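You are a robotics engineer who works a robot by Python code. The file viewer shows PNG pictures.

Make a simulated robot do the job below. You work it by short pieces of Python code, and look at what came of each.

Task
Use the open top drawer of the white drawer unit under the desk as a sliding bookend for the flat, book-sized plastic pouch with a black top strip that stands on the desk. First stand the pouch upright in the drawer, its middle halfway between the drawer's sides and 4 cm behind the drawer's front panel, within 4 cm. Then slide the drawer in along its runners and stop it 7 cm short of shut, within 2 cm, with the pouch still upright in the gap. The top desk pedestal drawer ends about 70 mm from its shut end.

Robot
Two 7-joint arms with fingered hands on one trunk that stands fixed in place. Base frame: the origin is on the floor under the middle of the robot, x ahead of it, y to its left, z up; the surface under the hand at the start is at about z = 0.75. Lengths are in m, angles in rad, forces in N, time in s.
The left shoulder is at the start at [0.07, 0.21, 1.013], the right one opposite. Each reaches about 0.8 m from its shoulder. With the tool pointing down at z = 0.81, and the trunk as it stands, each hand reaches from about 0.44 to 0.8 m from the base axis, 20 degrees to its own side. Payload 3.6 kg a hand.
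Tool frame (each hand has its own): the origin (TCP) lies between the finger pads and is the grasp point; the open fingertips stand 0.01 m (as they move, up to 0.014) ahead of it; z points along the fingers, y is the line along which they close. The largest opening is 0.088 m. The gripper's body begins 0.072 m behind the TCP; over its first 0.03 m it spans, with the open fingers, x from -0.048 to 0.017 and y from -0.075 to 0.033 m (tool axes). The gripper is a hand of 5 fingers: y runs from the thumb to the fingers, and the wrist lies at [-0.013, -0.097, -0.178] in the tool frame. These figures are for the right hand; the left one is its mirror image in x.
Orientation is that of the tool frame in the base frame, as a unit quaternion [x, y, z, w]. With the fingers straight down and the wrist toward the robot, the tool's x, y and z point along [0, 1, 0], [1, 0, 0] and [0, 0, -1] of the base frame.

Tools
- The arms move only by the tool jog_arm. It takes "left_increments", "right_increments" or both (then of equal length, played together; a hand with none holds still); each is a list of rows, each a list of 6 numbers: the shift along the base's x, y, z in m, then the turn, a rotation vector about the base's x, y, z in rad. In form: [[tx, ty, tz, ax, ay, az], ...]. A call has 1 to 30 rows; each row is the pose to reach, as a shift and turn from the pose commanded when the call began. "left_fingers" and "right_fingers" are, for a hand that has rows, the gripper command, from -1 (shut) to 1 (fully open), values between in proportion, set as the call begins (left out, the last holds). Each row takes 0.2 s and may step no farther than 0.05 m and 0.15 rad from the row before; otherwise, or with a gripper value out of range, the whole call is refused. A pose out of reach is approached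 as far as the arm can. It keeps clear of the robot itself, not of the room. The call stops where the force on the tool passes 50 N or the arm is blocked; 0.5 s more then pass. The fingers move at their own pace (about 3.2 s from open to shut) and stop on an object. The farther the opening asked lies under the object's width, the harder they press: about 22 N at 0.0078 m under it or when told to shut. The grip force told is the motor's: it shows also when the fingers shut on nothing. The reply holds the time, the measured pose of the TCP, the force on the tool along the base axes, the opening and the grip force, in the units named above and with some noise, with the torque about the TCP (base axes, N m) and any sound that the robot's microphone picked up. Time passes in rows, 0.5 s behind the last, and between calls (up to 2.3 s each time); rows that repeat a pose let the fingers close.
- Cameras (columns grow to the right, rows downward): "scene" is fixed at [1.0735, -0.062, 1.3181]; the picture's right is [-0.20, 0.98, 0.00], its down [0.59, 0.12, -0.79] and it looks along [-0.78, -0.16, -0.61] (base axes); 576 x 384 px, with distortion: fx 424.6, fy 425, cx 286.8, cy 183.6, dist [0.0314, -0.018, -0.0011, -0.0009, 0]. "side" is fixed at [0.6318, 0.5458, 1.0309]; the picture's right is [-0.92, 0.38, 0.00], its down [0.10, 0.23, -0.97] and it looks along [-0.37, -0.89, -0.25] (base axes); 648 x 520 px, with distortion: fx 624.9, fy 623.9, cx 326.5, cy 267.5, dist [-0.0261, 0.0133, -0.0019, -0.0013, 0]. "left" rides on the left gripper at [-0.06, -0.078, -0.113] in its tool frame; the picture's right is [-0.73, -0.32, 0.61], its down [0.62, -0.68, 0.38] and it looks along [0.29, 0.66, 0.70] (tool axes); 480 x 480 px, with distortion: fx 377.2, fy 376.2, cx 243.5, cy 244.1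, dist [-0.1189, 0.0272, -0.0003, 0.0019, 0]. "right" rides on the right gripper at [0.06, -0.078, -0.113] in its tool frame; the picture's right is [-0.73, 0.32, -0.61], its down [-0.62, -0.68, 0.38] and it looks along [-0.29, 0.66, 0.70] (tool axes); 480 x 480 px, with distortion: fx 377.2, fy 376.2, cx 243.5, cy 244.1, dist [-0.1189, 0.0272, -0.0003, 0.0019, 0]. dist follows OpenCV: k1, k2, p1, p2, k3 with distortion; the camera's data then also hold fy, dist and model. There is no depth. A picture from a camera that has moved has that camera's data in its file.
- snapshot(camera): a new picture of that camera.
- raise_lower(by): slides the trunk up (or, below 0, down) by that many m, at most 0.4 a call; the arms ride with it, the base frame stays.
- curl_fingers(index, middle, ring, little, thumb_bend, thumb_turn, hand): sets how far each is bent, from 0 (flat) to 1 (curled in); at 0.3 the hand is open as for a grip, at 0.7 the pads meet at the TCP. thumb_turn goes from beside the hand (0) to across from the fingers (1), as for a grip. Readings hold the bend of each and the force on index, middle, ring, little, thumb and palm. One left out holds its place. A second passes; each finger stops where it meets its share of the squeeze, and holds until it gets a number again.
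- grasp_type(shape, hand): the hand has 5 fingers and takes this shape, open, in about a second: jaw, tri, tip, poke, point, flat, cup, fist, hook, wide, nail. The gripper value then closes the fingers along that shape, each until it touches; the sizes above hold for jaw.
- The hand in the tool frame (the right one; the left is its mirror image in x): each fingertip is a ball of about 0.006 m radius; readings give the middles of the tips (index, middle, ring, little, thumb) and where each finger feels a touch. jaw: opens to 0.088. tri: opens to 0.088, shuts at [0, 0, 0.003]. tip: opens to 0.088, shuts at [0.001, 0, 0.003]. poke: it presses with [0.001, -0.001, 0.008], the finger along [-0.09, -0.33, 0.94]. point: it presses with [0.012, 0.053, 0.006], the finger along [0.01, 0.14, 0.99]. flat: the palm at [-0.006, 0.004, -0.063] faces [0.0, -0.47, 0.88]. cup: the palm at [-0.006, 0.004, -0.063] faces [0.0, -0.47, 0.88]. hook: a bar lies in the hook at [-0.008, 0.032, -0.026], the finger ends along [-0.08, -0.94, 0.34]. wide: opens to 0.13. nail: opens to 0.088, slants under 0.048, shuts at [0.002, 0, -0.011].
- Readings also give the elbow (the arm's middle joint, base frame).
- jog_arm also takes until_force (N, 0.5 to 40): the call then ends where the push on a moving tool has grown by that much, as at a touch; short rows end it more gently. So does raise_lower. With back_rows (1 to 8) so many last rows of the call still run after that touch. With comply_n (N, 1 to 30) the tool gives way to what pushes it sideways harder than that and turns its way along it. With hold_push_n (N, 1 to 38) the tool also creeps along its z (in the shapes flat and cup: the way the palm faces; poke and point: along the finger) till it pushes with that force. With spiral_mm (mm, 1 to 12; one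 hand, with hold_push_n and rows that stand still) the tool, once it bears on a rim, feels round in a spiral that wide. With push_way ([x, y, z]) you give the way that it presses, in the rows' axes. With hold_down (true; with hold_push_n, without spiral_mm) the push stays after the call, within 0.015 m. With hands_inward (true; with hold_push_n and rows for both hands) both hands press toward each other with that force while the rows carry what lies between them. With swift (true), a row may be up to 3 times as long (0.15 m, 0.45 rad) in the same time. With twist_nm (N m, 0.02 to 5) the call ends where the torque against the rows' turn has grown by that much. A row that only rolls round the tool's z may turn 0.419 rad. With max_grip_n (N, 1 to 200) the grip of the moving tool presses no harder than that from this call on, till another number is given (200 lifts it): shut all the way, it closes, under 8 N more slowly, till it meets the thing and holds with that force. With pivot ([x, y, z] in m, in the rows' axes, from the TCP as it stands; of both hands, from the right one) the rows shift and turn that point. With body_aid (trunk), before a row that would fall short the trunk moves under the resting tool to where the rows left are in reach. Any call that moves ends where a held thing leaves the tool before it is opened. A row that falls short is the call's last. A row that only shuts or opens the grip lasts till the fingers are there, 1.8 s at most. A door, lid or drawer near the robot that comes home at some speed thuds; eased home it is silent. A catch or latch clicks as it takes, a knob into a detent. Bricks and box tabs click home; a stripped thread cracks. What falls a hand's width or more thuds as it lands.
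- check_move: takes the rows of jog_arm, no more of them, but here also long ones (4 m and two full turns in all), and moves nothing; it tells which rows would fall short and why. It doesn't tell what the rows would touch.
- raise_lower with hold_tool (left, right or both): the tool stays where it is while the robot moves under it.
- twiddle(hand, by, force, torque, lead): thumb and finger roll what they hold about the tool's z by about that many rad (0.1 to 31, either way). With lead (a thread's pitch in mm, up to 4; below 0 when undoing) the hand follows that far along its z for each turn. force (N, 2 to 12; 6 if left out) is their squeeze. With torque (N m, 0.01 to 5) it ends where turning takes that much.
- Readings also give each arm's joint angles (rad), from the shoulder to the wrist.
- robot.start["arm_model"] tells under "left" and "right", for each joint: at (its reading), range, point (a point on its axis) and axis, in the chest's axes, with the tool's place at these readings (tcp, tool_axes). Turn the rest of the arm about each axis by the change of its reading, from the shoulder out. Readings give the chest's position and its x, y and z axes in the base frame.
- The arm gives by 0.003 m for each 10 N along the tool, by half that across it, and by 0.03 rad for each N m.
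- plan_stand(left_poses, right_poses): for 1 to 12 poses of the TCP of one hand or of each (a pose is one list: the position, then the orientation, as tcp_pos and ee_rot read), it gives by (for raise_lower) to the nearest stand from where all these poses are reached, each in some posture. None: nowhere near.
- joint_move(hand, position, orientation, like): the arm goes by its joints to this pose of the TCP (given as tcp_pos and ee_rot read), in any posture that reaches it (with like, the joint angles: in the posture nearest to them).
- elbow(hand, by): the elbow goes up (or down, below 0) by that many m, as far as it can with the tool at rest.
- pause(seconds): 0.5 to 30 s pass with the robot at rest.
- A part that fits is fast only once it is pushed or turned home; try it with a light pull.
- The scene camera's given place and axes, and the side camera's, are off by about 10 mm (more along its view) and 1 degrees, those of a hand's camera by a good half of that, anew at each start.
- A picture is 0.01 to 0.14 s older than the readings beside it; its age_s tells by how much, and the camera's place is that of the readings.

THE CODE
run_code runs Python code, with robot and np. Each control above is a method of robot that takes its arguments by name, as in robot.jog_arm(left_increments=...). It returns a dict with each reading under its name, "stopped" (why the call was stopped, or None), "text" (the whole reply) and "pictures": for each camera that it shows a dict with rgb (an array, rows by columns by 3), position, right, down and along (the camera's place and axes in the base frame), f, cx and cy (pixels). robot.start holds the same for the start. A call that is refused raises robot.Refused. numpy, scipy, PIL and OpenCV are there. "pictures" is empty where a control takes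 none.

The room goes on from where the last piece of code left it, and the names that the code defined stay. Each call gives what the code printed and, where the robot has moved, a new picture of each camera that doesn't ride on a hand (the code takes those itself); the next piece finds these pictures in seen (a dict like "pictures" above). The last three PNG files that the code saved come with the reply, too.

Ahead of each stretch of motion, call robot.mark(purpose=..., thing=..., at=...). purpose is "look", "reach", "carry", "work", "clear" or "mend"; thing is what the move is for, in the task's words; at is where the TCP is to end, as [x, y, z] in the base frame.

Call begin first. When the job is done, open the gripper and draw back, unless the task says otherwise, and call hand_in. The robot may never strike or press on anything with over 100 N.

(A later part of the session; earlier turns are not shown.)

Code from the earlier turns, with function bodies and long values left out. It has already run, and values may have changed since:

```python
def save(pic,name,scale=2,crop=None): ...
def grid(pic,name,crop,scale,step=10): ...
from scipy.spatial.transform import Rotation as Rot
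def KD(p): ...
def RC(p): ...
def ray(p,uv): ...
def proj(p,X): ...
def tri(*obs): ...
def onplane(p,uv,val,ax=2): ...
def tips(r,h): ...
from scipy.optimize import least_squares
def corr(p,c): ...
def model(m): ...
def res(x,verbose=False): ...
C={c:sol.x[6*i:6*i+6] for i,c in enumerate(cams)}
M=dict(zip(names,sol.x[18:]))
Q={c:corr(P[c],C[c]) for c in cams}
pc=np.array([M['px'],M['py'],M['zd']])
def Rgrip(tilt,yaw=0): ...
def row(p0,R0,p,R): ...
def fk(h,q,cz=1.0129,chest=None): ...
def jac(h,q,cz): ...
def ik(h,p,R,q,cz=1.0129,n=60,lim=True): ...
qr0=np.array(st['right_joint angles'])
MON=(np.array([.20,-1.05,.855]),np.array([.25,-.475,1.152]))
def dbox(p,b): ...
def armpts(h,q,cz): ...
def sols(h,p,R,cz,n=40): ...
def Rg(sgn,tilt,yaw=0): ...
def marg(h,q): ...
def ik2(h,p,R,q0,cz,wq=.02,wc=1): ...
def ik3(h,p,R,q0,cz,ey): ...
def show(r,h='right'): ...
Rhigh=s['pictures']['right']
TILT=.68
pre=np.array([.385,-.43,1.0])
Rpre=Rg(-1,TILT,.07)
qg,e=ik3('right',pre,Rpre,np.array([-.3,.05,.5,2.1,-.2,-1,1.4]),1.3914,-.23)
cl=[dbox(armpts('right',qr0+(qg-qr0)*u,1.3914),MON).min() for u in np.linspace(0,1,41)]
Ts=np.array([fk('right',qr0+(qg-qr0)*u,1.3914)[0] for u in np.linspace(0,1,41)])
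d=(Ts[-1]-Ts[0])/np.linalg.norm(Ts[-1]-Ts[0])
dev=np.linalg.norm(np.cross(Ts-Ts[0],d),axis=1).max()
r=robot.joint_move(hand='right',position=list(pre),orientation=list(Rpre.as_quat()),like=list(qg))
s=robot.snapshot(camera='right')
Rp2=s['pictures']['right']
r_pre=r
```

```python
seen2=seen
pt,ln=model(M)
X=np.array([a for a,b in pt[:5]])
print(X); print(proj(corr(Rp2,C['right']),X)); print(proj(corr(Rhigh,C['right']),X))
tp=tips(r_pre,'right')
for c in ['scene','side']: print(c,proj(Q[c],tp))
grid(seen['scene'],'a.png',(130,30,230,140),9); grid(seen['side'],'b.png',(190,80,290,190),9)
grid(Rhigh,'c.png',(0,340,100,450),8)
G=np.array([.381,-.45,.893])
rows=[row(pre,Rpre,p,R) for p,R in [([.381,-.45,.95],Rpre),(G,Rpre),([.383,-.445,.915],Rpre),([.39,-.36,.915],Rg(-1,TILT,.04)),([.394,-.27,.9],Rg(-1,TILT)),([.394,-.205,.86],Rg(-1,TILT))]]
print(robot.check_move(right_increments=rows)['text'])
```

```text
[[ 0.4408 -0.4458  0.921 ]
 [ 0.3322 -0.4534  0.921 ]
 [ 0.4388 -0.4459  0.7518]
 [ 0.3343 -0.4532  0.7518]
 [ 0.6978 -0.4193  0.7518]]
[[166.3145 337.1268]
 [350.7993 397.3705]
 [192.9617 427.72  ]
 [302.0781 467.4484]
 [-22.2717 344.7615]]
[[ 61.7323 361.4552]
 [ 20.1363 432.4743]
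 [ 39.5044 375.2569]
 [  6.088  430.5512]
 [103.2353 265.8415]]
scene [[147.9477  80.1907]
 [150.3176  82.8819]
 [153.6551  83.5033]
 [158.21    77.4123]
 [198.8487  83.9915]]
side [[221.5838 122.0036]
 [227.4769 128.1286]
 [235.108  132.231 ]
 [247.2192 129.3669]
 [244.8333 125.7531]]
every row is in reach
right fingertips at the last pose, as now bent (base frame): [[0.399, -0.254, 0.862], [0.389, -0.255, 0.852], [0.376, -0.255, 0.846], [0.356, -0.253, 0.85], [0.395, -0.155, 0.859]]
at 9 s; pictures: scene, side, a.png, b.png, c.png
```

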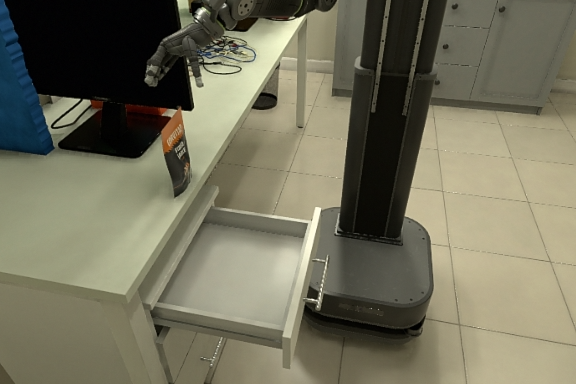

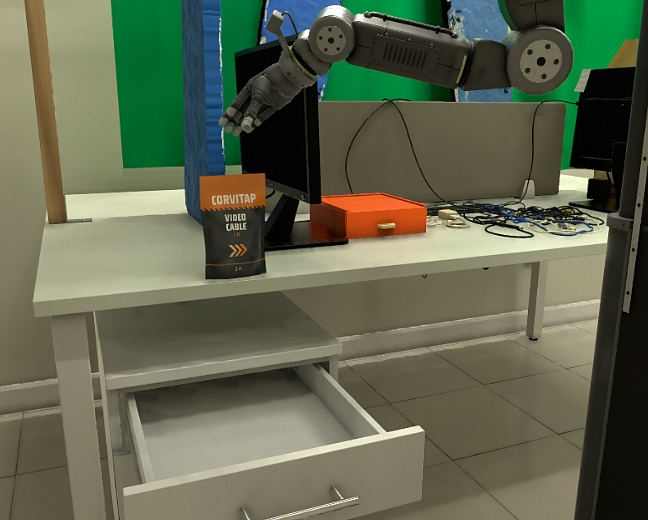

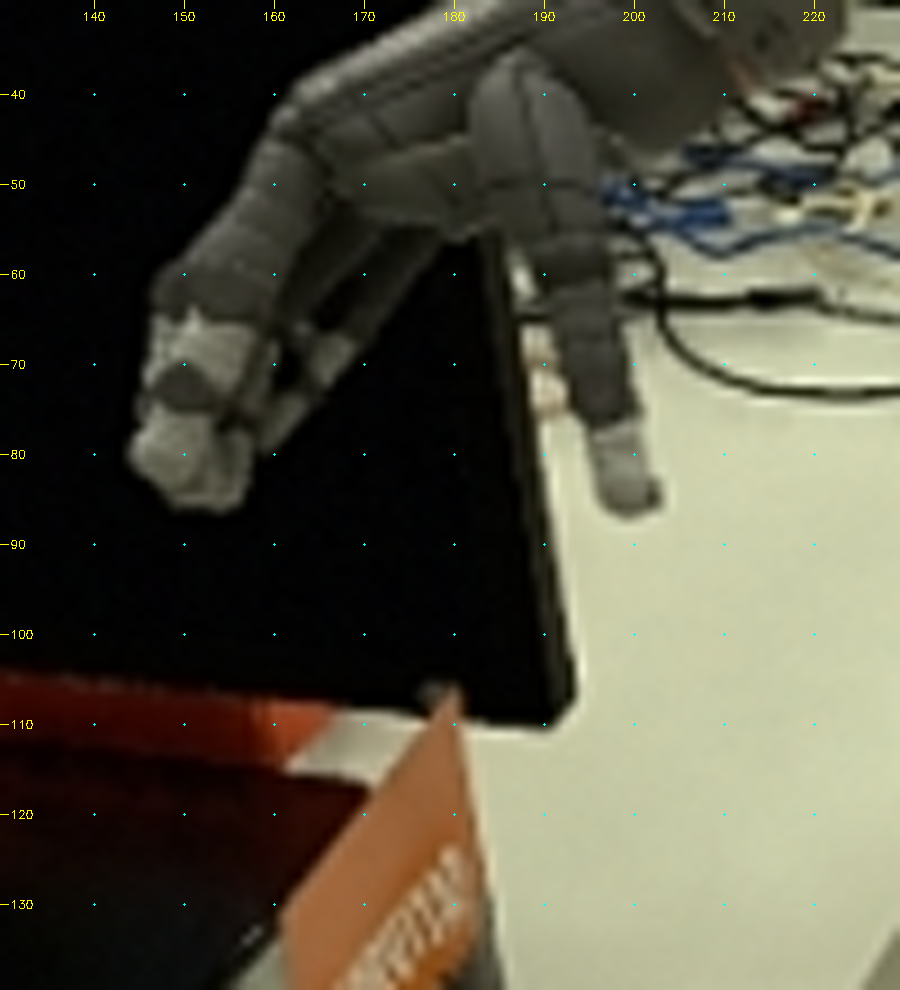

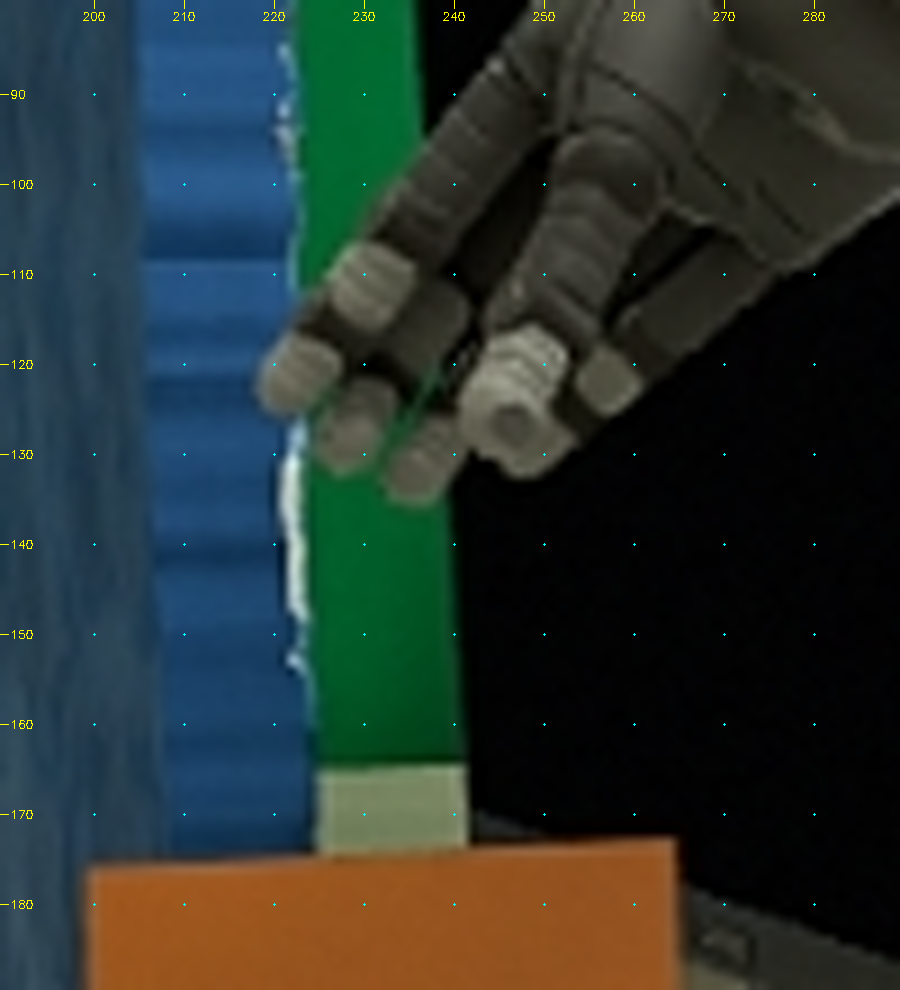

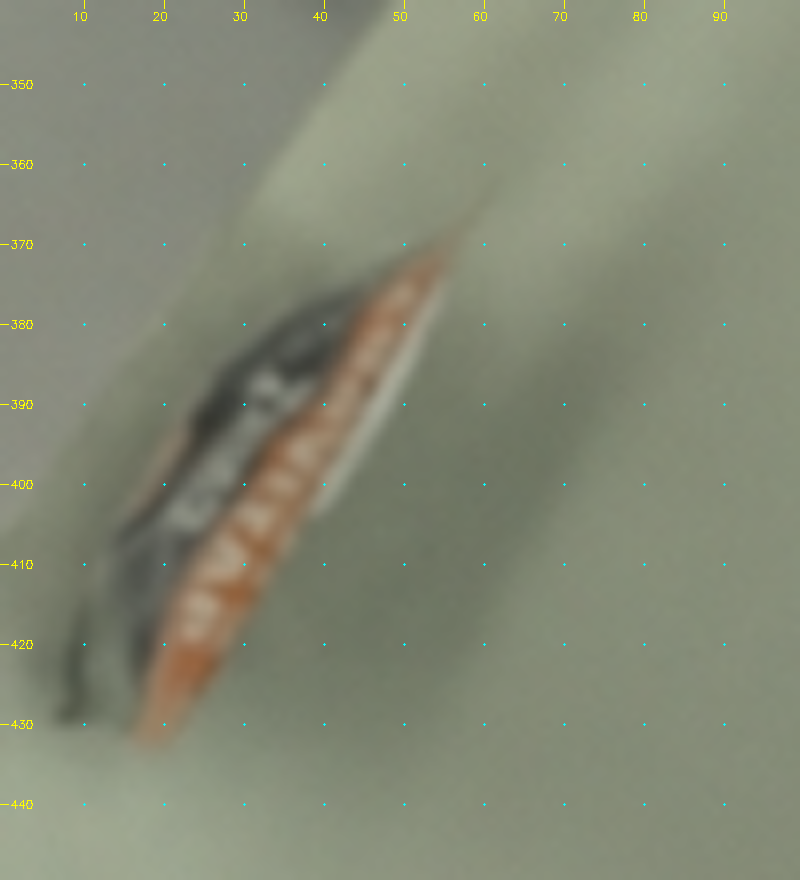

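```python
from scipy.interpolate import BSpline
from scipy.spatial.transform import Slerp
cmd=dict(p=pre.copy(),R=Rpre)
def bez(ps,u):
    ps=[np.array(p,float) for p in ps]
    while len(ps)>1: ps=[a*(1-u)+b*u for a,b in zip(ps[:-1],ps[1:])]
    return ps[0]
def plan(ctrl,R1,n,ease=True,hold=0):
    p0,R0=cmd['p'],cmd['R']; sl=Slerp([0,1],Rot.concatenate([R0,R1])); out=[]
    for i in range(1,n+1):
        u=i/n
        if ease: u=.5-.5*np.cos(np.pi*u)
        out.append((bez([p0]+ctrl,u),sl(min(1,u))))
    return out+[out[-1]]*hold
def rows_of(pl): return [[float(x) for x in row(cmd['p'],cmd['R'],p,R)] for p,R in pl]
def go(pl,**kw):
    r=robot.jog_arm(right_increments=rows_of(pl),**kw)
    if r['stopped'] is None: cmd['p'],cmd['R']=np.array(pl[-1][0]),pl[-1][1]
    else: cmd['p'],cmd['R']=np.array(r['right_tcp_pos']),Rot.from_quat(r['right_ee_rot'])
    return r
G=np.array([.3815,-.450,.892])
r=go(plan([[.382,-.451,.975],[.3815,-.450,.94],G],Rpre,9),right_fingers=-0.2); show(r); r_g=r
s=robot.snapshot(camera='right'); Rp3=s['pictures']['right']; grid(Rp3,'c.png',(0,0,480,480),2.5,20)
sc=robot.snapshot(camera='scene')['pictures']['scene']; sd_=robot.snapshot(camera='side')['pictures']['side']
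grid(sc,'a.png',(130,80,240,210),8); grid(sd_,'b.png',(190,130,310,290),7)
print(proj(corr(Rp3,C['right']),X))
```

```text
stopped: None t 11.5
   right_tcp_pos [0.3809, -0.4507, 0.8912]
   right_ee_rot [0.942, 0.035, 0.334, -0.011]
   right_contact_force [-0.1, -0.1, 0.0]
   right_wrist_torque [0.02, -0.01, 0.0]
   right_gripper_width 0.0352
   right_finger_force 0.0
   right_shape jaw
   right_bend [0.55, 0.54, 0.54, 0.54, 0.55, 1.0]
   right_finger forces [0.0, 0.0, 0.0, 0.1, 0.1, 0.1]
   right_fingertips [[0.0047, 0.0227, 0.003], [-0.0091, 0.0246, 0.0024], [-0.0228, 0.024, 0.0007], [-0.0365, 0.0256, -0.01], [0.0009, -0.0236, 0.0024]]
   right_joint angles [-0.398, 0.22, 0.276, 1.705, -0.412, -0.686, 1.895]
   right_elbow [-0.0176, -0.2835, 1.1052]
   right joints allow a turn about the tool's z of [1.047, -5.585]
   trunk travel left (down, up) [-0.929, 0.011]
   chest position [0.0033, -0.0023, 1.3924]
[[ 88.1707 223.1343]
 [411.9969 312.4166]
 [162.2831 404.2675]
 [312.2288 458.4697]
 [-99.9688 301.5076]]
at 12 s; pictures: scene, side, c.png, a.png, b.png
```

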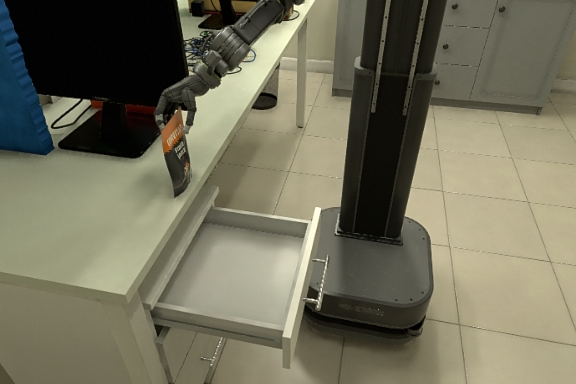

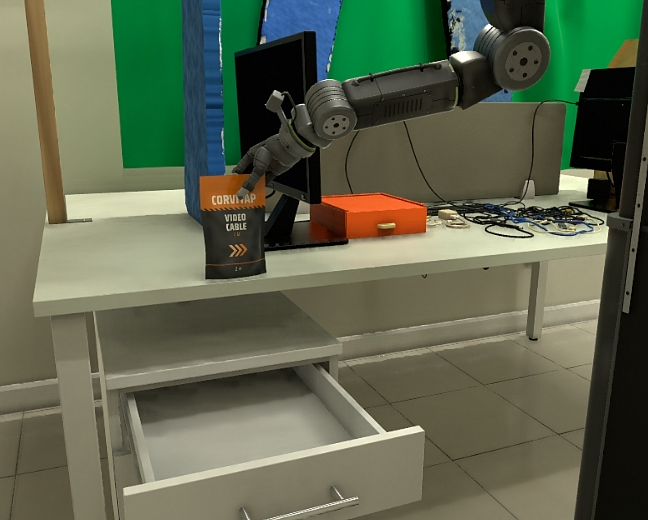

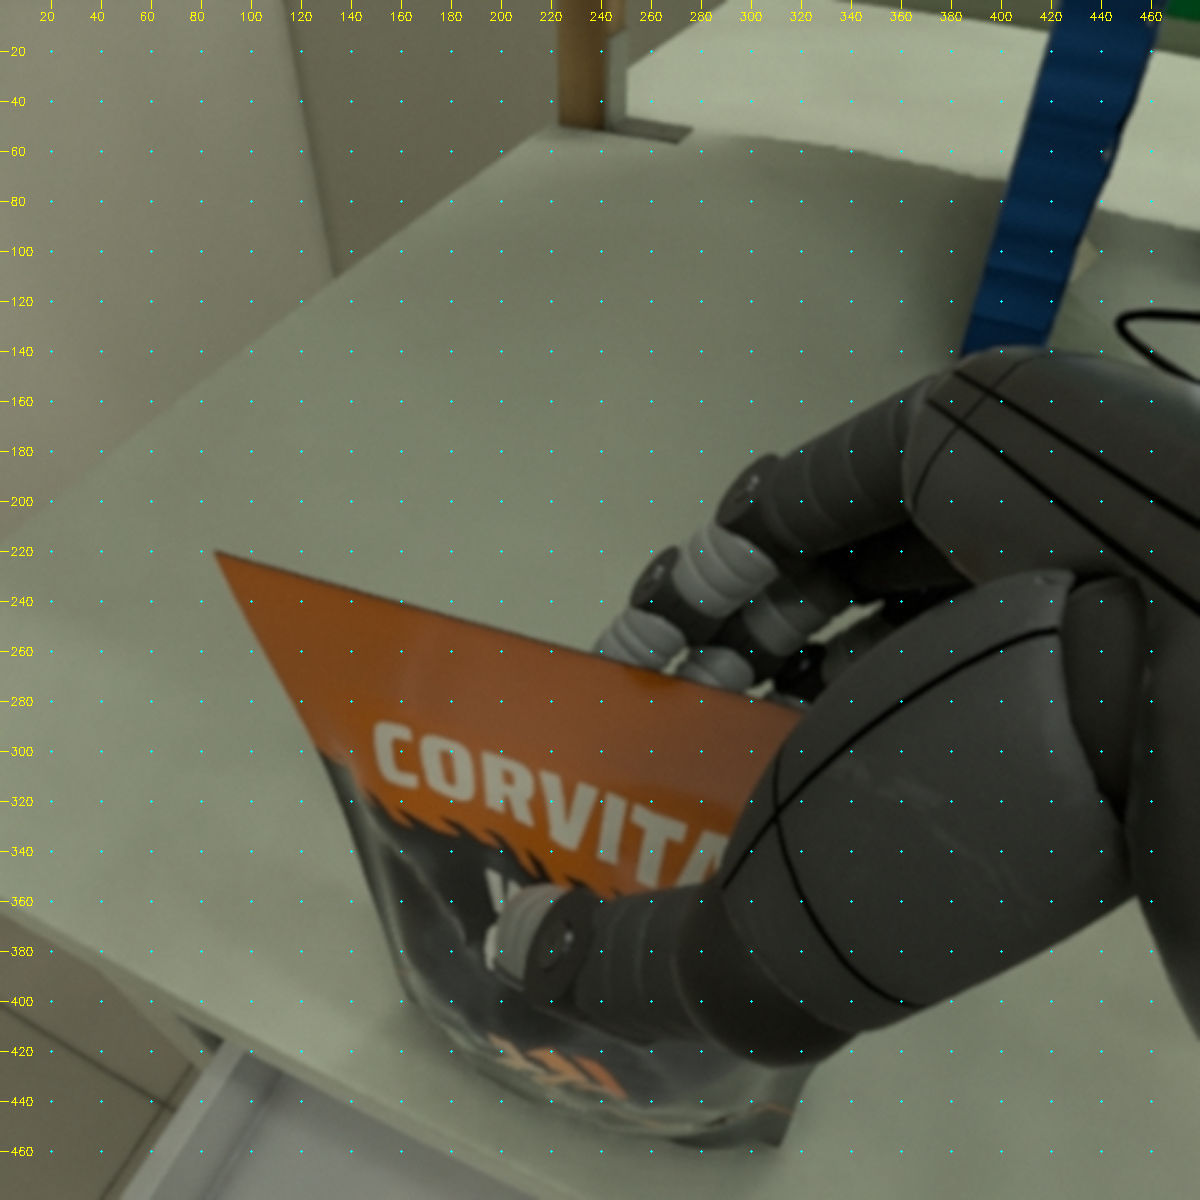

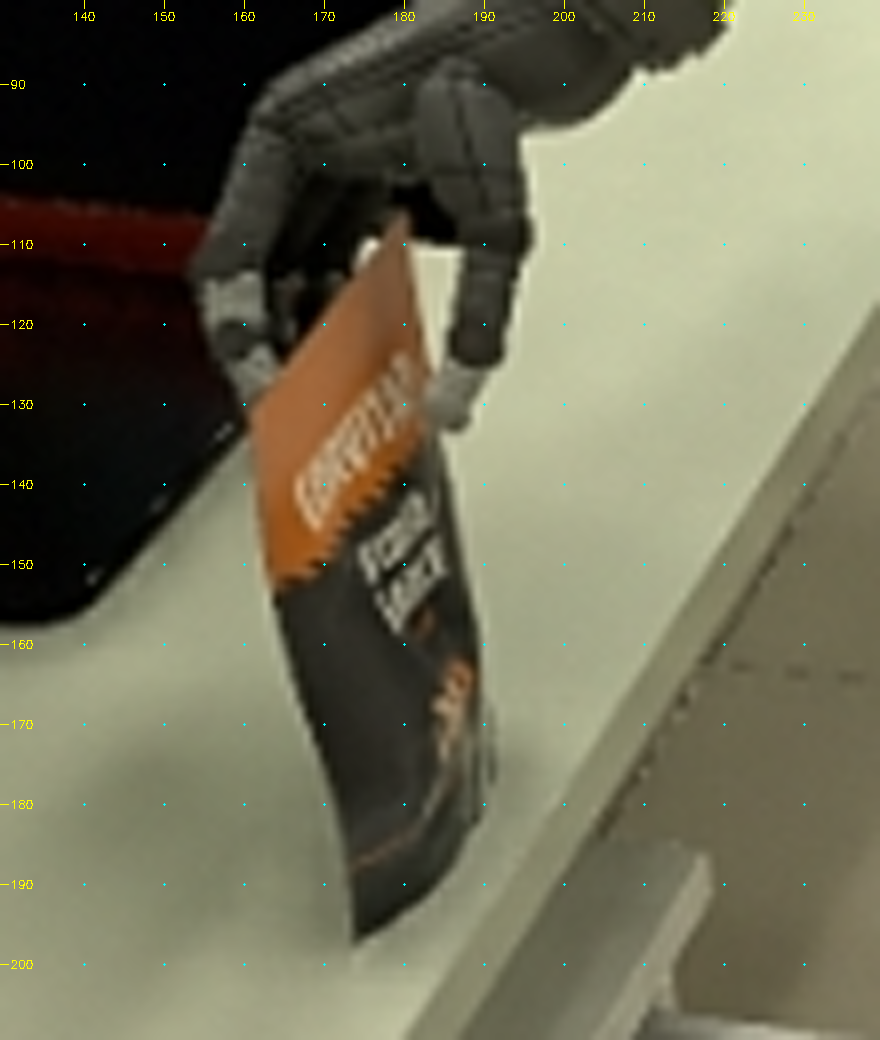

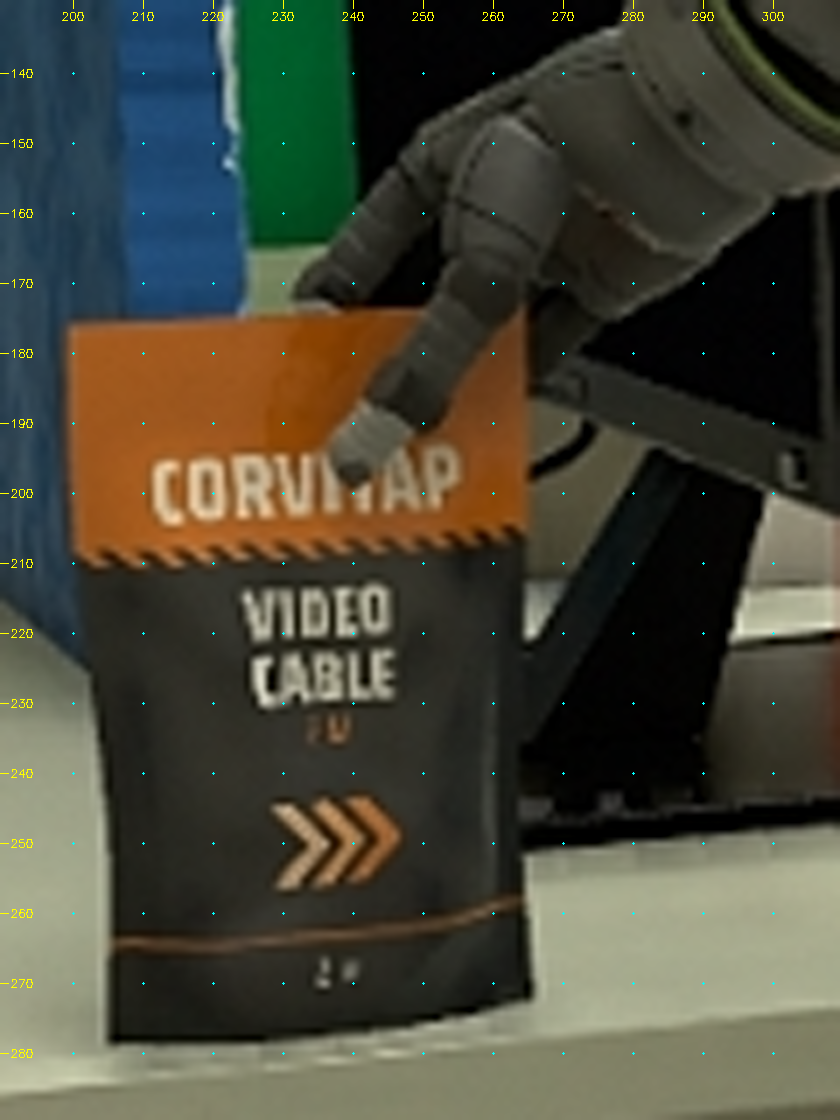

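```python
def snaps():
    return {c:robot.snapshot(camera=c)['pictures'][c] for c in ['scene','side','right']}
r=go([(cmd['p'],cmd['R'])],right_fingers=-1,max_grip_n=14); show(r); r_c=r
Z=snaps(); Z_c=Z
grid(Z['right'],'c.png',(0,0,480,480),2.5,20);grid(Z['scene'],'a.png',(130,80,240,210),8); grid(Z['side'],'b.png',(190,130,310,290),7)
```

```text
stopped: None t 13.9
   right_tcp_pos [0.3809, -0.4505, 0.8908]
   right_ee_rot [0.942, 0.035, 0.332, -0.011]
   right_contact_force [0.5, 0.5, 0.0]
   right_mean force [0.17, -0.14, 0.3]
   right_wrist_torque [-0.05, 0.02, 0.01]
   right_gripper_width 0.0002
   right_finger_force 14.3
   right_shape jaw
   right_bend [0.7, 0.7, 0.71, 0.72, 0.7, 1.0]
   right_finger forces [8.1, 4.1, 0.8, 0.0, 12.5, 0.1]
   right_fingertips [[0.0047, 0.0054, 0.0026], [-0.0087, 0.0045, 0.0028], [-0.0236, 0.0017, -0.0004], [-0.0359, 0.0011, -0.0106], [0.0018, -0.0043, 0.0019]]
   right_touch [[0.0057, 0.0025, 0.0035], [-0.0087, 0.0008, 0.0036], [-0.0219, -0.0014, 0.001], None, [-0.0004, -0.0029, 0.0012]]
   right_joint angles [-0.396, 0.218, 0.276, 1.705, -0.412, -0.688, 1.895]
   right_elbow [-0.0176, -0.2835, 1.1052]
   right joints allow a turn about the tool's z of [1.047, -5.585]
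   trunk travel left (down, up) [-0.929, 0.011]
   chest position [0.0035, -0.0022, 1.3924]
at 14 s; pictures: scene, side, c.png, a.png, b.png
```

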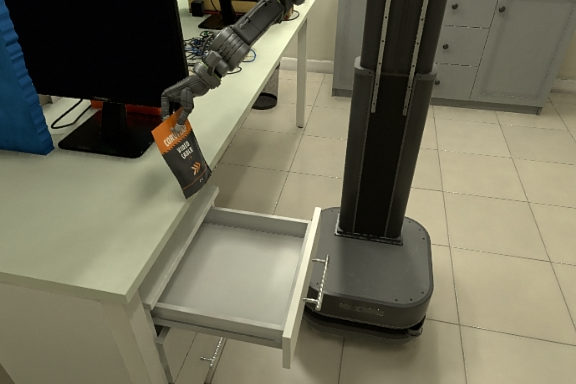

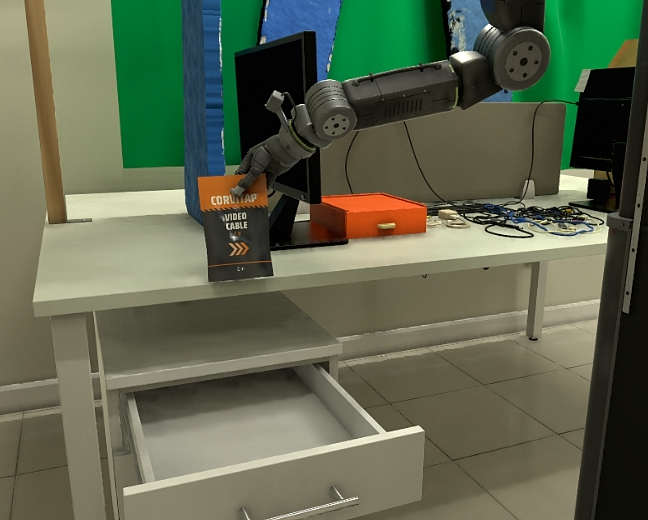

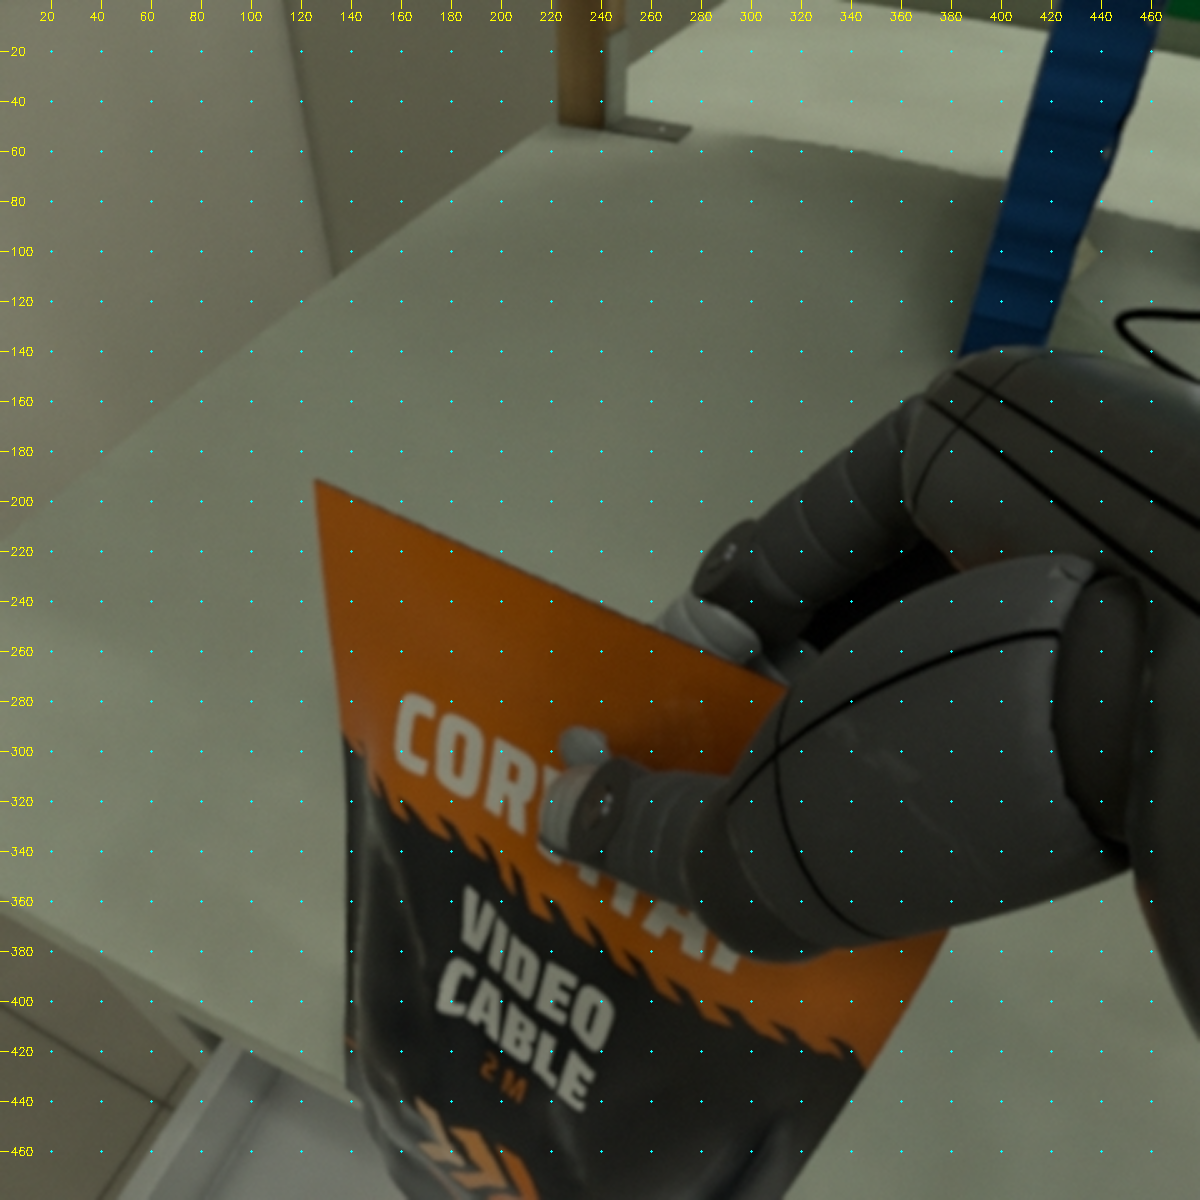

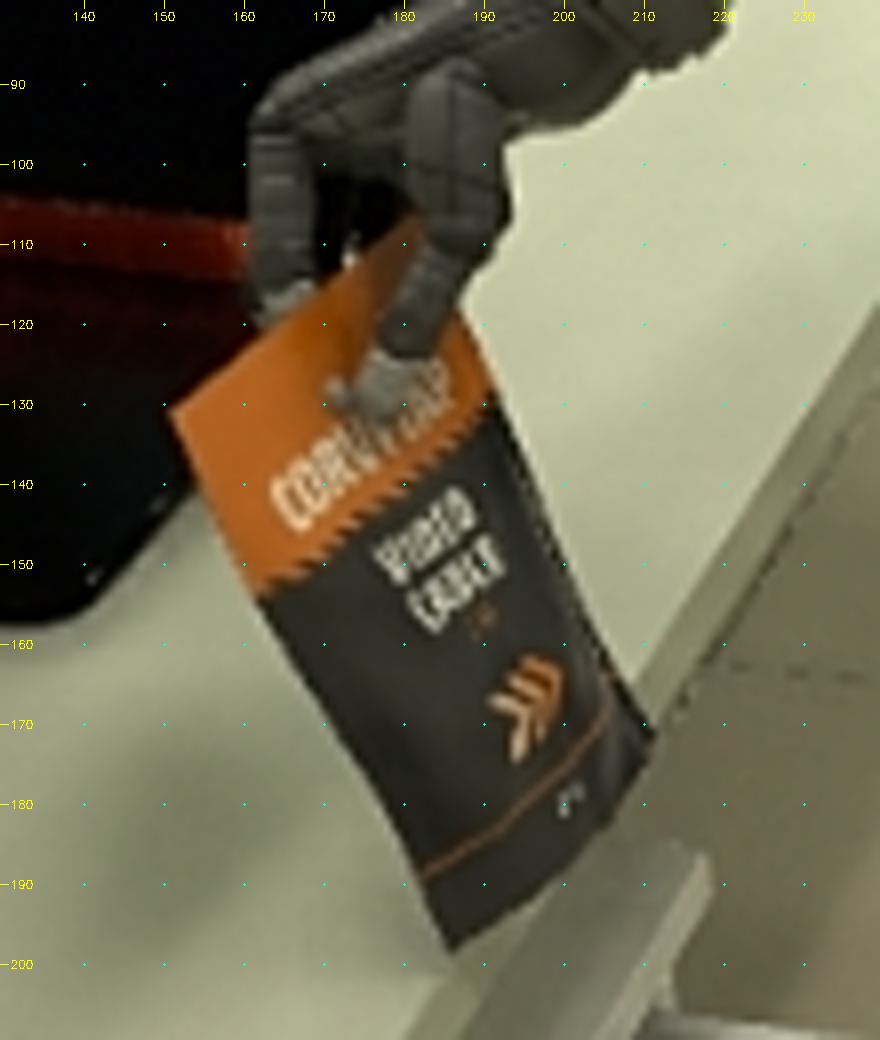

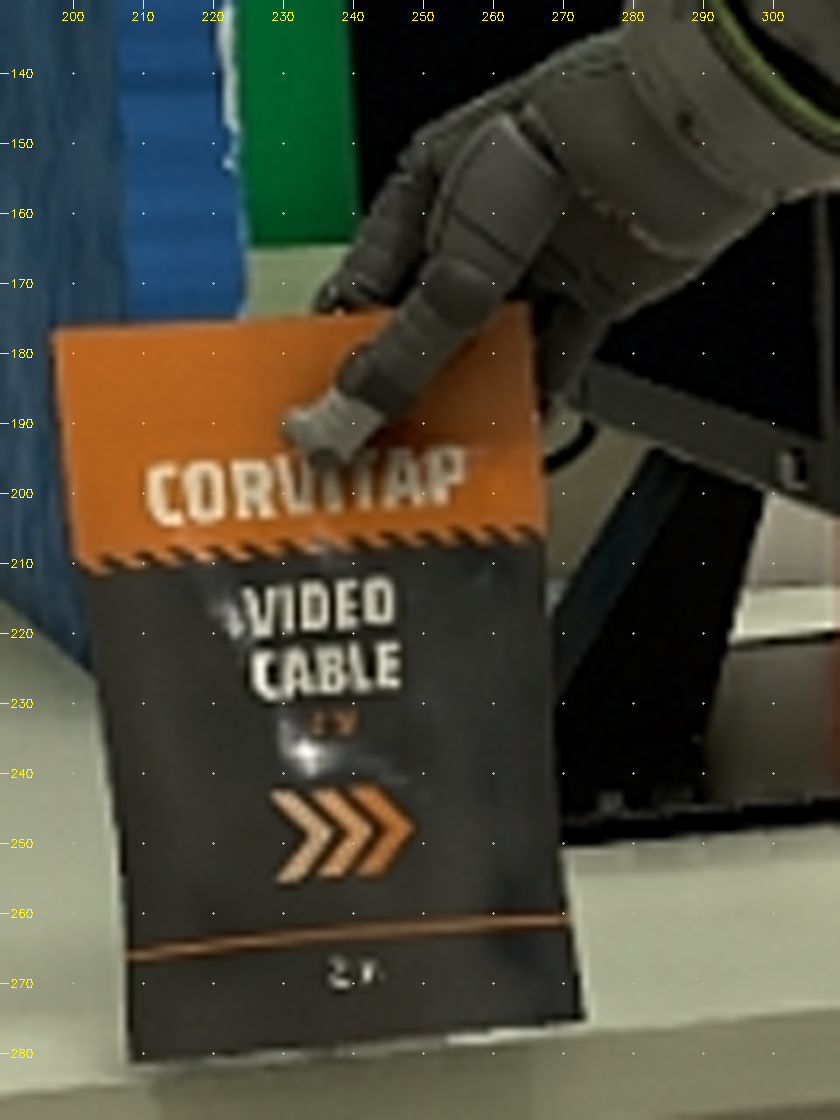

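```python
PM={'t+':[M['pw']/2,0,M['ph']],'t-':[-M['pw']/2,0,M['ph']],'b+':[M['pwb']/2,0,0],'b-':[-M['pwb']/2,0,0]}
def fitpouch(Z,obs,x0):
    def f(x):
        R=Rot.from_rotvec(x[3:]); out=[]
        for c,k,uv in obs: out+=list((proj(corr(Z[c],C[c]),R.apply(PM[k])+x[:3])[0]-uv)*(.35 if c=='right' else 1))
        return out
    s=least_squares(f,x0); return s.x[:3],Rot.from_rotvec(s.x[3:]),np.round(s.fun,1)
pb,Rb,e=fitpouch(Z,[('scene','t+',(150.6,130.8)),('scene','t-',(183,105.8)),('scene','b+',(186,198.6)),('scene','b-',(211.7,171.3)),('side','t+',(197,176.4)),('side','t-',(265,172.8)),('side','b+',(208.3,281.5)),('side','b-',(273.2,275.3)),('right','t+',(125,191))],np.r_[pc,0,0,0])
print(pb,Rb.as_euler('xyz',degrees=True),e)
Tp,TR=np.array(r_c['right_tcp_pos']),Rot.from_quat(r_c['right_ee_rot'])
Rrel=Rb.inv()*TR; prel=Rb.inv().apply(Tp-pb); print('tcp in pouch',prel,Rrel.as_matrix())
for yw in [0,.1]:
  q=np.array(r_c['right_joint angles'])
  for p,cz,ey in [([.385,-.43,.915],1.392,-.26),([.395,-.35,.91],1.392,-.23),([.4,-.27,.89],1.392,-.21),([.4,-.205,.87],1.392,-.2),([.4,-.205,.83],1.392,-.2),([.4,-.205,.83],1.392,-.17)]:
    q,e=ik3('right',np.array(p),Rot.from_euler('z',yw)*Rrel,q,cz,ey); print(yw,p,cz,round(e,4),np.round(q,2),round(marg('right',q),2),np.round(fk('right',q,cz)[2][[3,5]],2).tolist())
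```

```text
[ 0.3892 -0.4079  0.7585] [ 16.5121   2.6873 -11.4264] [ 0.2  0.3 -0.2 -0.3  0.1  0.4 -0.1  0.3 -0.  -0.1 -0.2 -0.9 -0.4 -0.3
 -0.  -0.1  0.5  0.8]
tcp in pouch [-0.0059 -0.004   0.139 ] [[ 0.7196  0.269   0.6401]
 [ 0.3907 -0.919  -0.053 ]
 [ 0.574   0.2882 -0.7664]]
0 [0.385, -0.43, 0.915] 1.392 0.0 [-0.43  0.14  0.28  1.74 -0.76 -0.5   1.86] 0.54 [[-0.03, -0.26, 1.11], [0.24, -0.34, 1.02]]
0 [0.395, -0.35, 0.91] 1.392 0.0 [-0.43  0.06  0.1   1.78 -1.   -0.65  2.01] 0.46 [[-0.03, -0.23, 1.1], [0.25, -0.26, 1.01]]
0 [0.4, -0.27, 0.89] 1.392 0.0 [-0.39  0.01 -0.12  1.69 -1.23 -0.81  2.21] 0.41 [[-0.02, -0.21, 1.1], [0.25, -0.18, 0.99]]
0 [0.4, -0.205, 0.87] 1.392 0.0 [-0.32 -0.   -0.31  1.55 -1.34 -0.97  2.36] 0.4 [[-0.0, -0.2, 1.09], [0.25, -0.11, 0.97]]
0 [0.4, -0.205, 0.83] 1.392 0.0 [-0.25 -0.   -0.33  1.34 -1.41 -0.96  2.54] 0.4 [[0.02, -0.2, 1.09], [0.25, -0.11, 0.93]]
0 [0.4, -0.205, 0.83] 1.392 0.0 [-0.28 -0.11 -0.18  1.34 -1.55 -0.84  2.52] 0.29 [[0.01, -0.17, 1.09], [0.25, -0.11, 0.93]]
0.1 [0.385, -0.43, 0.915] 1.392 0.0 [-0.44  0.13  0.33  1.73 -0.59 -0.38  1.65] 0.54 [[-0.04, -0.26, 1.11], [0.23, -0.35, 1.02]]
0.1 [0.395, -0.35, 0.91] 1.392 0.0 [-0.45  0.05  0.15  1.78 -0.92 -0.51  1.89] 0.45 [[-0.04, -0.23, 1.1], [0.24, -0.27, 1.01]]
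0.1 [0.4, -0.27, 0.89] 1.392 0.0 [-0.42  0.01 -0.06  1.71 -1.21 -0.66  2.14] 0.41 [[-0.03, -0.21, 1.1], [0.24, -0.19, 0.99]]
0.1 [0.4, -0.205, 0.87] 1.392 0.0 [-0.36 -0.01 -0.25  1.58 -1.36 -0.83  2.32] 0.39 [[-0.01, -0.2, 1.1], [0.24, -0.13, 0.97]]
0.1 [0.4, -0.205, 0.83] 1.392 0.0 [-0.29 -0.01 -0.26  1.38 -1.47 -0.81  2.51] 0.39 [[0.01, -0.2, 1.09], [0.24, -0.13, 0.93]]
0.1 [0.4, -0.205, 0.83] 1.392 0.0 [-0.32 -0.12 -0.12  1.38 -1.61 -0.69  2.5 ] 0.28 [[0.0, -0.17, 1.09], [0.24, -0.13, 0.93]]
at 14 s; pictures: none, as the robot has not moved
```

```python
K=np.array([-.01,.045,-.04])
for tilt,yw,roll in [(.7,.2,0),(.7,.2,.2),(.9,.3,.0),(.5,.2,.3),(.7,.3,.1)]:
  Rpu=Rot.from_euler('x',roll)*Rg(-1,tilt,yw)
  for cz in [1.03,1.08,1.12]:
    q=np.array([-.3,0,-.3,1.5,-1.3,-1,2.4]);o=[]
    for yb in [-.09,-.22,-.335]:
        p=np.array([.40,yb,.52])-Rpu.apply(K); q,e=ik2('right',p,Rpu,q,cz); pp=fk('right',q,cz)[2]
        o.append('e%.3f %s el%s wr%s'%(e,np.round(q,2),np.round(pp[3],2),np.round(pp[5],2)))
    print(tilt,yw,roll,cz);print('    '+o[0]+'\n    '+o[2])
for cz in [1.05,1.08,1.12]:
    q=np.array([-.3,0,-.3,1.5,-1.3,-1,2.4])
    for p in [[.394,-.207,.63],[.37,-.2,.70]]:
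        q,e=ik3('right',np.array(p),Rrel,q,cz,-.2); print(cz,p,np.round(q,2))
```

```text
0.7 0.2 0 1.03
    e0.000 [-0.11 -0.22 -0.54  1.26 -1.22 -1.16  2.57] el[ 0.06 -0.13  0.73] wr[0.28 0.03 0.62]
    e0.000 [-0.27  0.24 -0.24  1.6  -0.78 -0.88  2.34] el[ 0.02 -0.28  0.73] wr[ 0.28 -0.21  0.62]
0.7 0.2 0 1.08
    e0.000 [-0.   -0.23 -0.54  0.95 -1.27 -1.1   2.79] el[ 0.09 -0.12  0.79] wr[0.28 0.03 0.62]
    e0.000 [-0.2   0.18 -0.22  1.35 -0.94 -0.75  2.5 ] el[ 0.04 -0.26  0.78] wr[ 0.28 -0.21  0.62]
0.7 0.2 0 1.12
    e0.004 [ 0.09 -0.34 -0.31  0.62 -1.56 -0.96  3.  ] el[ 0.12 -0.1   0.84] wr[0.28 0.03 0.63]
    e0.000 [-0.13  0.02 -0.02  1.1  -1.24 -0.54  2.63] el[ 0.06 -0.22  0.81] wr[ 0.28 -0.21  0.62]
0.7 0.2 0.2 1.03
    e0.000 [-0.14 -0.14 -0.56  1.43 -1.   -1.11  2.55] el[ 0.05 -0.15  0.73] wr[0.28 0.01 0.65]
    e0.000 [-0.29  0.31 -0.22  1.69 -0.49 -0.84  2.3 ] el[ 0.01 -0.3   0.74] wr[ 0.28 -0.24  0.65]
0.7 0.2 0.2 1.08
    e0.000 [-0.07 -0.16 -0.55  1.17 -1.07 -1.    2.73] el[ 0.07 -0.15  0.78] wr[0.28 0.01 0.65]
    e0.000 [-0.22  0.31 -0.28  1.46 -0.61 -0.73  2.48] el[ 0.03 -0.29  0.79] wr[ 0.28 -0.24  0.65]
0.7 0.2 0.2 1.12
    e0.000 [ 0.02 -0.19 -0.55  0.9  -1.15 -0.93  2.92] el[ 0.1  -0.14  0.82] wr[0.28 0.01 0.65]
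    e0.000 [-0.17  0.18 -0.17  1.24 -0.77 -0.55  2.5 ] el[ 0.05 -0.26  0.82] wr[ 0.28 -0.24  0.65]
0.9 0.3 0.0 1.03
    e0.000 [-0.15 -0.13 -0.6   1.28 -1.37 -1.02  2.8 ] el[ 0.05 -0.15  0.73] wr[0.25 0.01 0.6 ]
    e0.000 [-0.35  0.12 -0.06  1.57 -1.05 -0.5   2.5 ] el[-0.01 -0.25  0.73] wr[ 0.25 -0.23  0.6 ]
0.9 0.3 0.0 1.08
    e0.004 [-0.1  -0.22 -0.48  1.   -1.57 -0.92  3.  ] el[ 0.07 -0.13  0.78] wr[0.25 0.01 0.61]
    e0.000 [-0.26  0.01  0.06  1.3  -1.48 -0.34  2.83] el[ 0.02 -0.21  0.78] wr[ 0.25 -0.23  0.6 ]
0.9 0.3 0.0 1.12
    e0.029 [-0.06 -0.23 -0.43  0.9  -1.57 -0.86  3.  ] el[ 0.08 -0.13  0.82] wr[0.26 0.   0.63]
    e0.014 [-0.19  0.05 -0.01  1.13 -1.57 -0.39  3.  ] el[ 0.04 -0.23  0.81] wr[ 0.26 -0.23  0.62]
0.5 0.2 0.3 1.03
    e0.000 [-0.12 -0.14 -0.52  1.51 -0.74 -1.2   2.28] el[ 0.06 -0.15  0.73] wr[ 0.3  -0.01  0.67]
    e0.000 [-0.27  0.09  0.05  1.74 -0.24 -0.95  1.72] el[ 0.02 -0.24  0.73] wr[ 0.3  -0.25  0.67]
0.5 0.2 0.3 1.08
    e0.000 [-0.03 -0.08 -0.61  1.29 -0.7  -1.12  2.48] el[ 0.09 -0.17  0.78] wr[ 0.3  -0.01  0.67]
    e0.000 [-0.2   0.31 -0.22  1.52 -0.26 -0.86  2.1 ] el[ 0.04 -0.3   0.79] wr[ 0.3  -0.25  0.67]
0.5 0.2 0.3 1.12
    e0.000 [ 0.04 -0.11 -0.62  1.06 -0.75 -1.    2.61] el[ 0.1  -0.16  0.82] wr[ 0.3  -0.01  0.67]
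    e0.000 [-0.09  0.41 -0.45  1.32 -0.3  -0.77  2.38] el[ 0.07 -0.32  0.83] wr[ 0.3  -0.25  0.67]
0.7 0.3 0.1 1.03
    e0.000 [-0.14 -0.11 -0.61  1.4  -1.06 -1.09  2.51] el[ 0.05 -0.16  0.73] wr[0.27 0.01 0.63]
    e0.000 [-0.3   0.35 -0.26  1.67 -0.6  -0.79  2.31] el[ 0.01 -0.31  0.74] wr[ 0.27 -0.24  0.63]
0.7 0.3 0.1 1.08
    e0.000 [-0.07 -0.13 -0.6   1.14 -1.14 -1.    2.71] el[ 0.07 -0.15  0.78] wr[0.27 0.01 0.63]
    e0.000 [-0.23  0.31 -0.3   1.43 -0.75 -0.68  2.49] el[ 0.03 -0.3   0.79] wr[ 0.27 -0.24  0.63]
0.7 0.3 0.1 1.12
    e0.000 [ 0.03 -0.17 -0.62  0.85 -1.22 -0.94  2.93] el[ 0.1  -0.14  0.82] wr[0.27 0.01 0.63]
    e0.000 [-0.19  0.13 -0.1   1.2  -0.98 -0.46  2.5 ] el[ 0.04 -0.25  0.82] wr[ 0.27 -0.24  0.63]
1.05 [0.394, -0.207, 0.63] [-0.43 -0.   -0.32  1.98 -1.18 -1.08  2.  ]
1.05 [0.37, -0.2, 0.7] [-0.5   0.   -0.39  2.26 -1.16 -1.2   1.81]
1.08 [0.394, -0.207, 0.63] [-0.42 -0.   -0.31  1.87 -1.22 -1.03  2.1 ]
1.08 [0.37, -0.2, 0.7] [-0.51  0.   -0.37  2.16 -1.19 -1.15  1.91]
1.12 [0.394, -0.207, 0.63] [-0.38 -0.   -0.3   1.71 -1.29 -0.99  2.24]
1.12 [0.37, -0.2, 0.7] [-0.5   0.   -0.35  2.02 -1.23 -1.08  2.04]
at 14 s; pictures: none, as the robot has not moved
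```

```python
TB=np.array([.3995,-.2035,M['zf']])
robot.mark(purpose='carry',thing='plastic pouch',at=list(TB+prel))
E=TB+prel; E[2]=.955
pl=plan([[.382,-.448,.95],[.39,-.38,.96],E],Rrel,14)
c=robot.check_move(right_increments=rows_of(pl)); print(c['text'])
assert c['text'].startswith('every row')
r=go(pl); show(r); r_d=r
Z=snaps(); Z_d=Z
def predict(r,Z):
    Tp,TR=np.array(r['right_tcp_pos']),Rot.from_quat(r['right_ee_rot']); Rb=TR*Rrel.inv(); pb=Tp-Rb.apply(prel)
    for c in Z: print(c,{k:np.round(proj(corr(Z[c],C[c]),Rb.apply(v)+pb)[0],1).tolist() for k,v in PM.items()})
    return pb,Rb
predict(r,Z)
grid(Z['right'],'c.png',(0,0,480,480),2.5,20);grid(Z['scene'],'a.png',(240,90,350,215),8); grid(Z['side'],'b.png',(200,110,330,290),6)
```

```text
every row is in reach
right fingertips at the last pose, as now bent (base frame): [[0.4, -0.212, 0.957], [0.39, -0.216, 0.948], [0.378, -0.218, 0.942], [0.361, -0.222, 0.943], [0.395, -0.202, 0.953]]
stopped: None t 17.3
   right_tcp_pos [0.3939, -0.2049, 0.9576]
   right_ee_rot [0.923, 0.177, 0.33, 0.09]
   right_contact_force [-0.4, -0.4, -0.9]
   right_wrist_torque [0.01, 0.0, -0.02]
   right_gripper_width 0.0004
   right_finger_force 14.2
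   right_shape jaw
   right_bend [0.7, 0.7, 0.71, 0.72, 0.69, 1.0]
   right_finger forces [7.7, 4.1, 1.3, 0.0, 13.5, 0.1]
   right_fingertips [[0.0047, 0.0054, 0.0026], [-0.0108, 0.0036, 0.0032], [-0.0236, 0.0017, -0.0004], [-0.0359, 0.0011, -0.0106], [-0.0003, -0.0059, 0.002]]
   right_touch [[0.004, 0.0028, 0.0031], [-0.0088, 0.0002, 0.0044], [-0.0222, -0.0036, -0.0005], None, [-0.0004, -0.0027, 0.002]]
   right_joint angles [-0.368, 0.15, -0.445, 1.927, -1.126, -1.215, 2.135]
   right_elbow [-0.0143, -0.2419, 1.0985]
   right joints allow a turn about the tool's z of [0.698, -5.411]
   trunk travel left (down, up) [-0.929, 0.011]
   chest position [0.0029, -0.0003, 1.3935]
scene {'t+': [282.3, 116.9], 't-': [294.8, 90.6], 'b+': [283.2, 193.2], 'b-': [293.9, 164.0]}
side {'t+': [226.1, 141.3], 't-': [312.0, 139.8], 'b+': [232.7, 278.7], 'b-': [311.0, 270.9]}
right {'t+': [122.8, 190.7], 't-': [411.3, 328.1], 'b+': [134.0, 440.3], 'b-': [277.3, 554.0]}
at 17 s; pictures: scene, side, c.png, a.png, b.png
```

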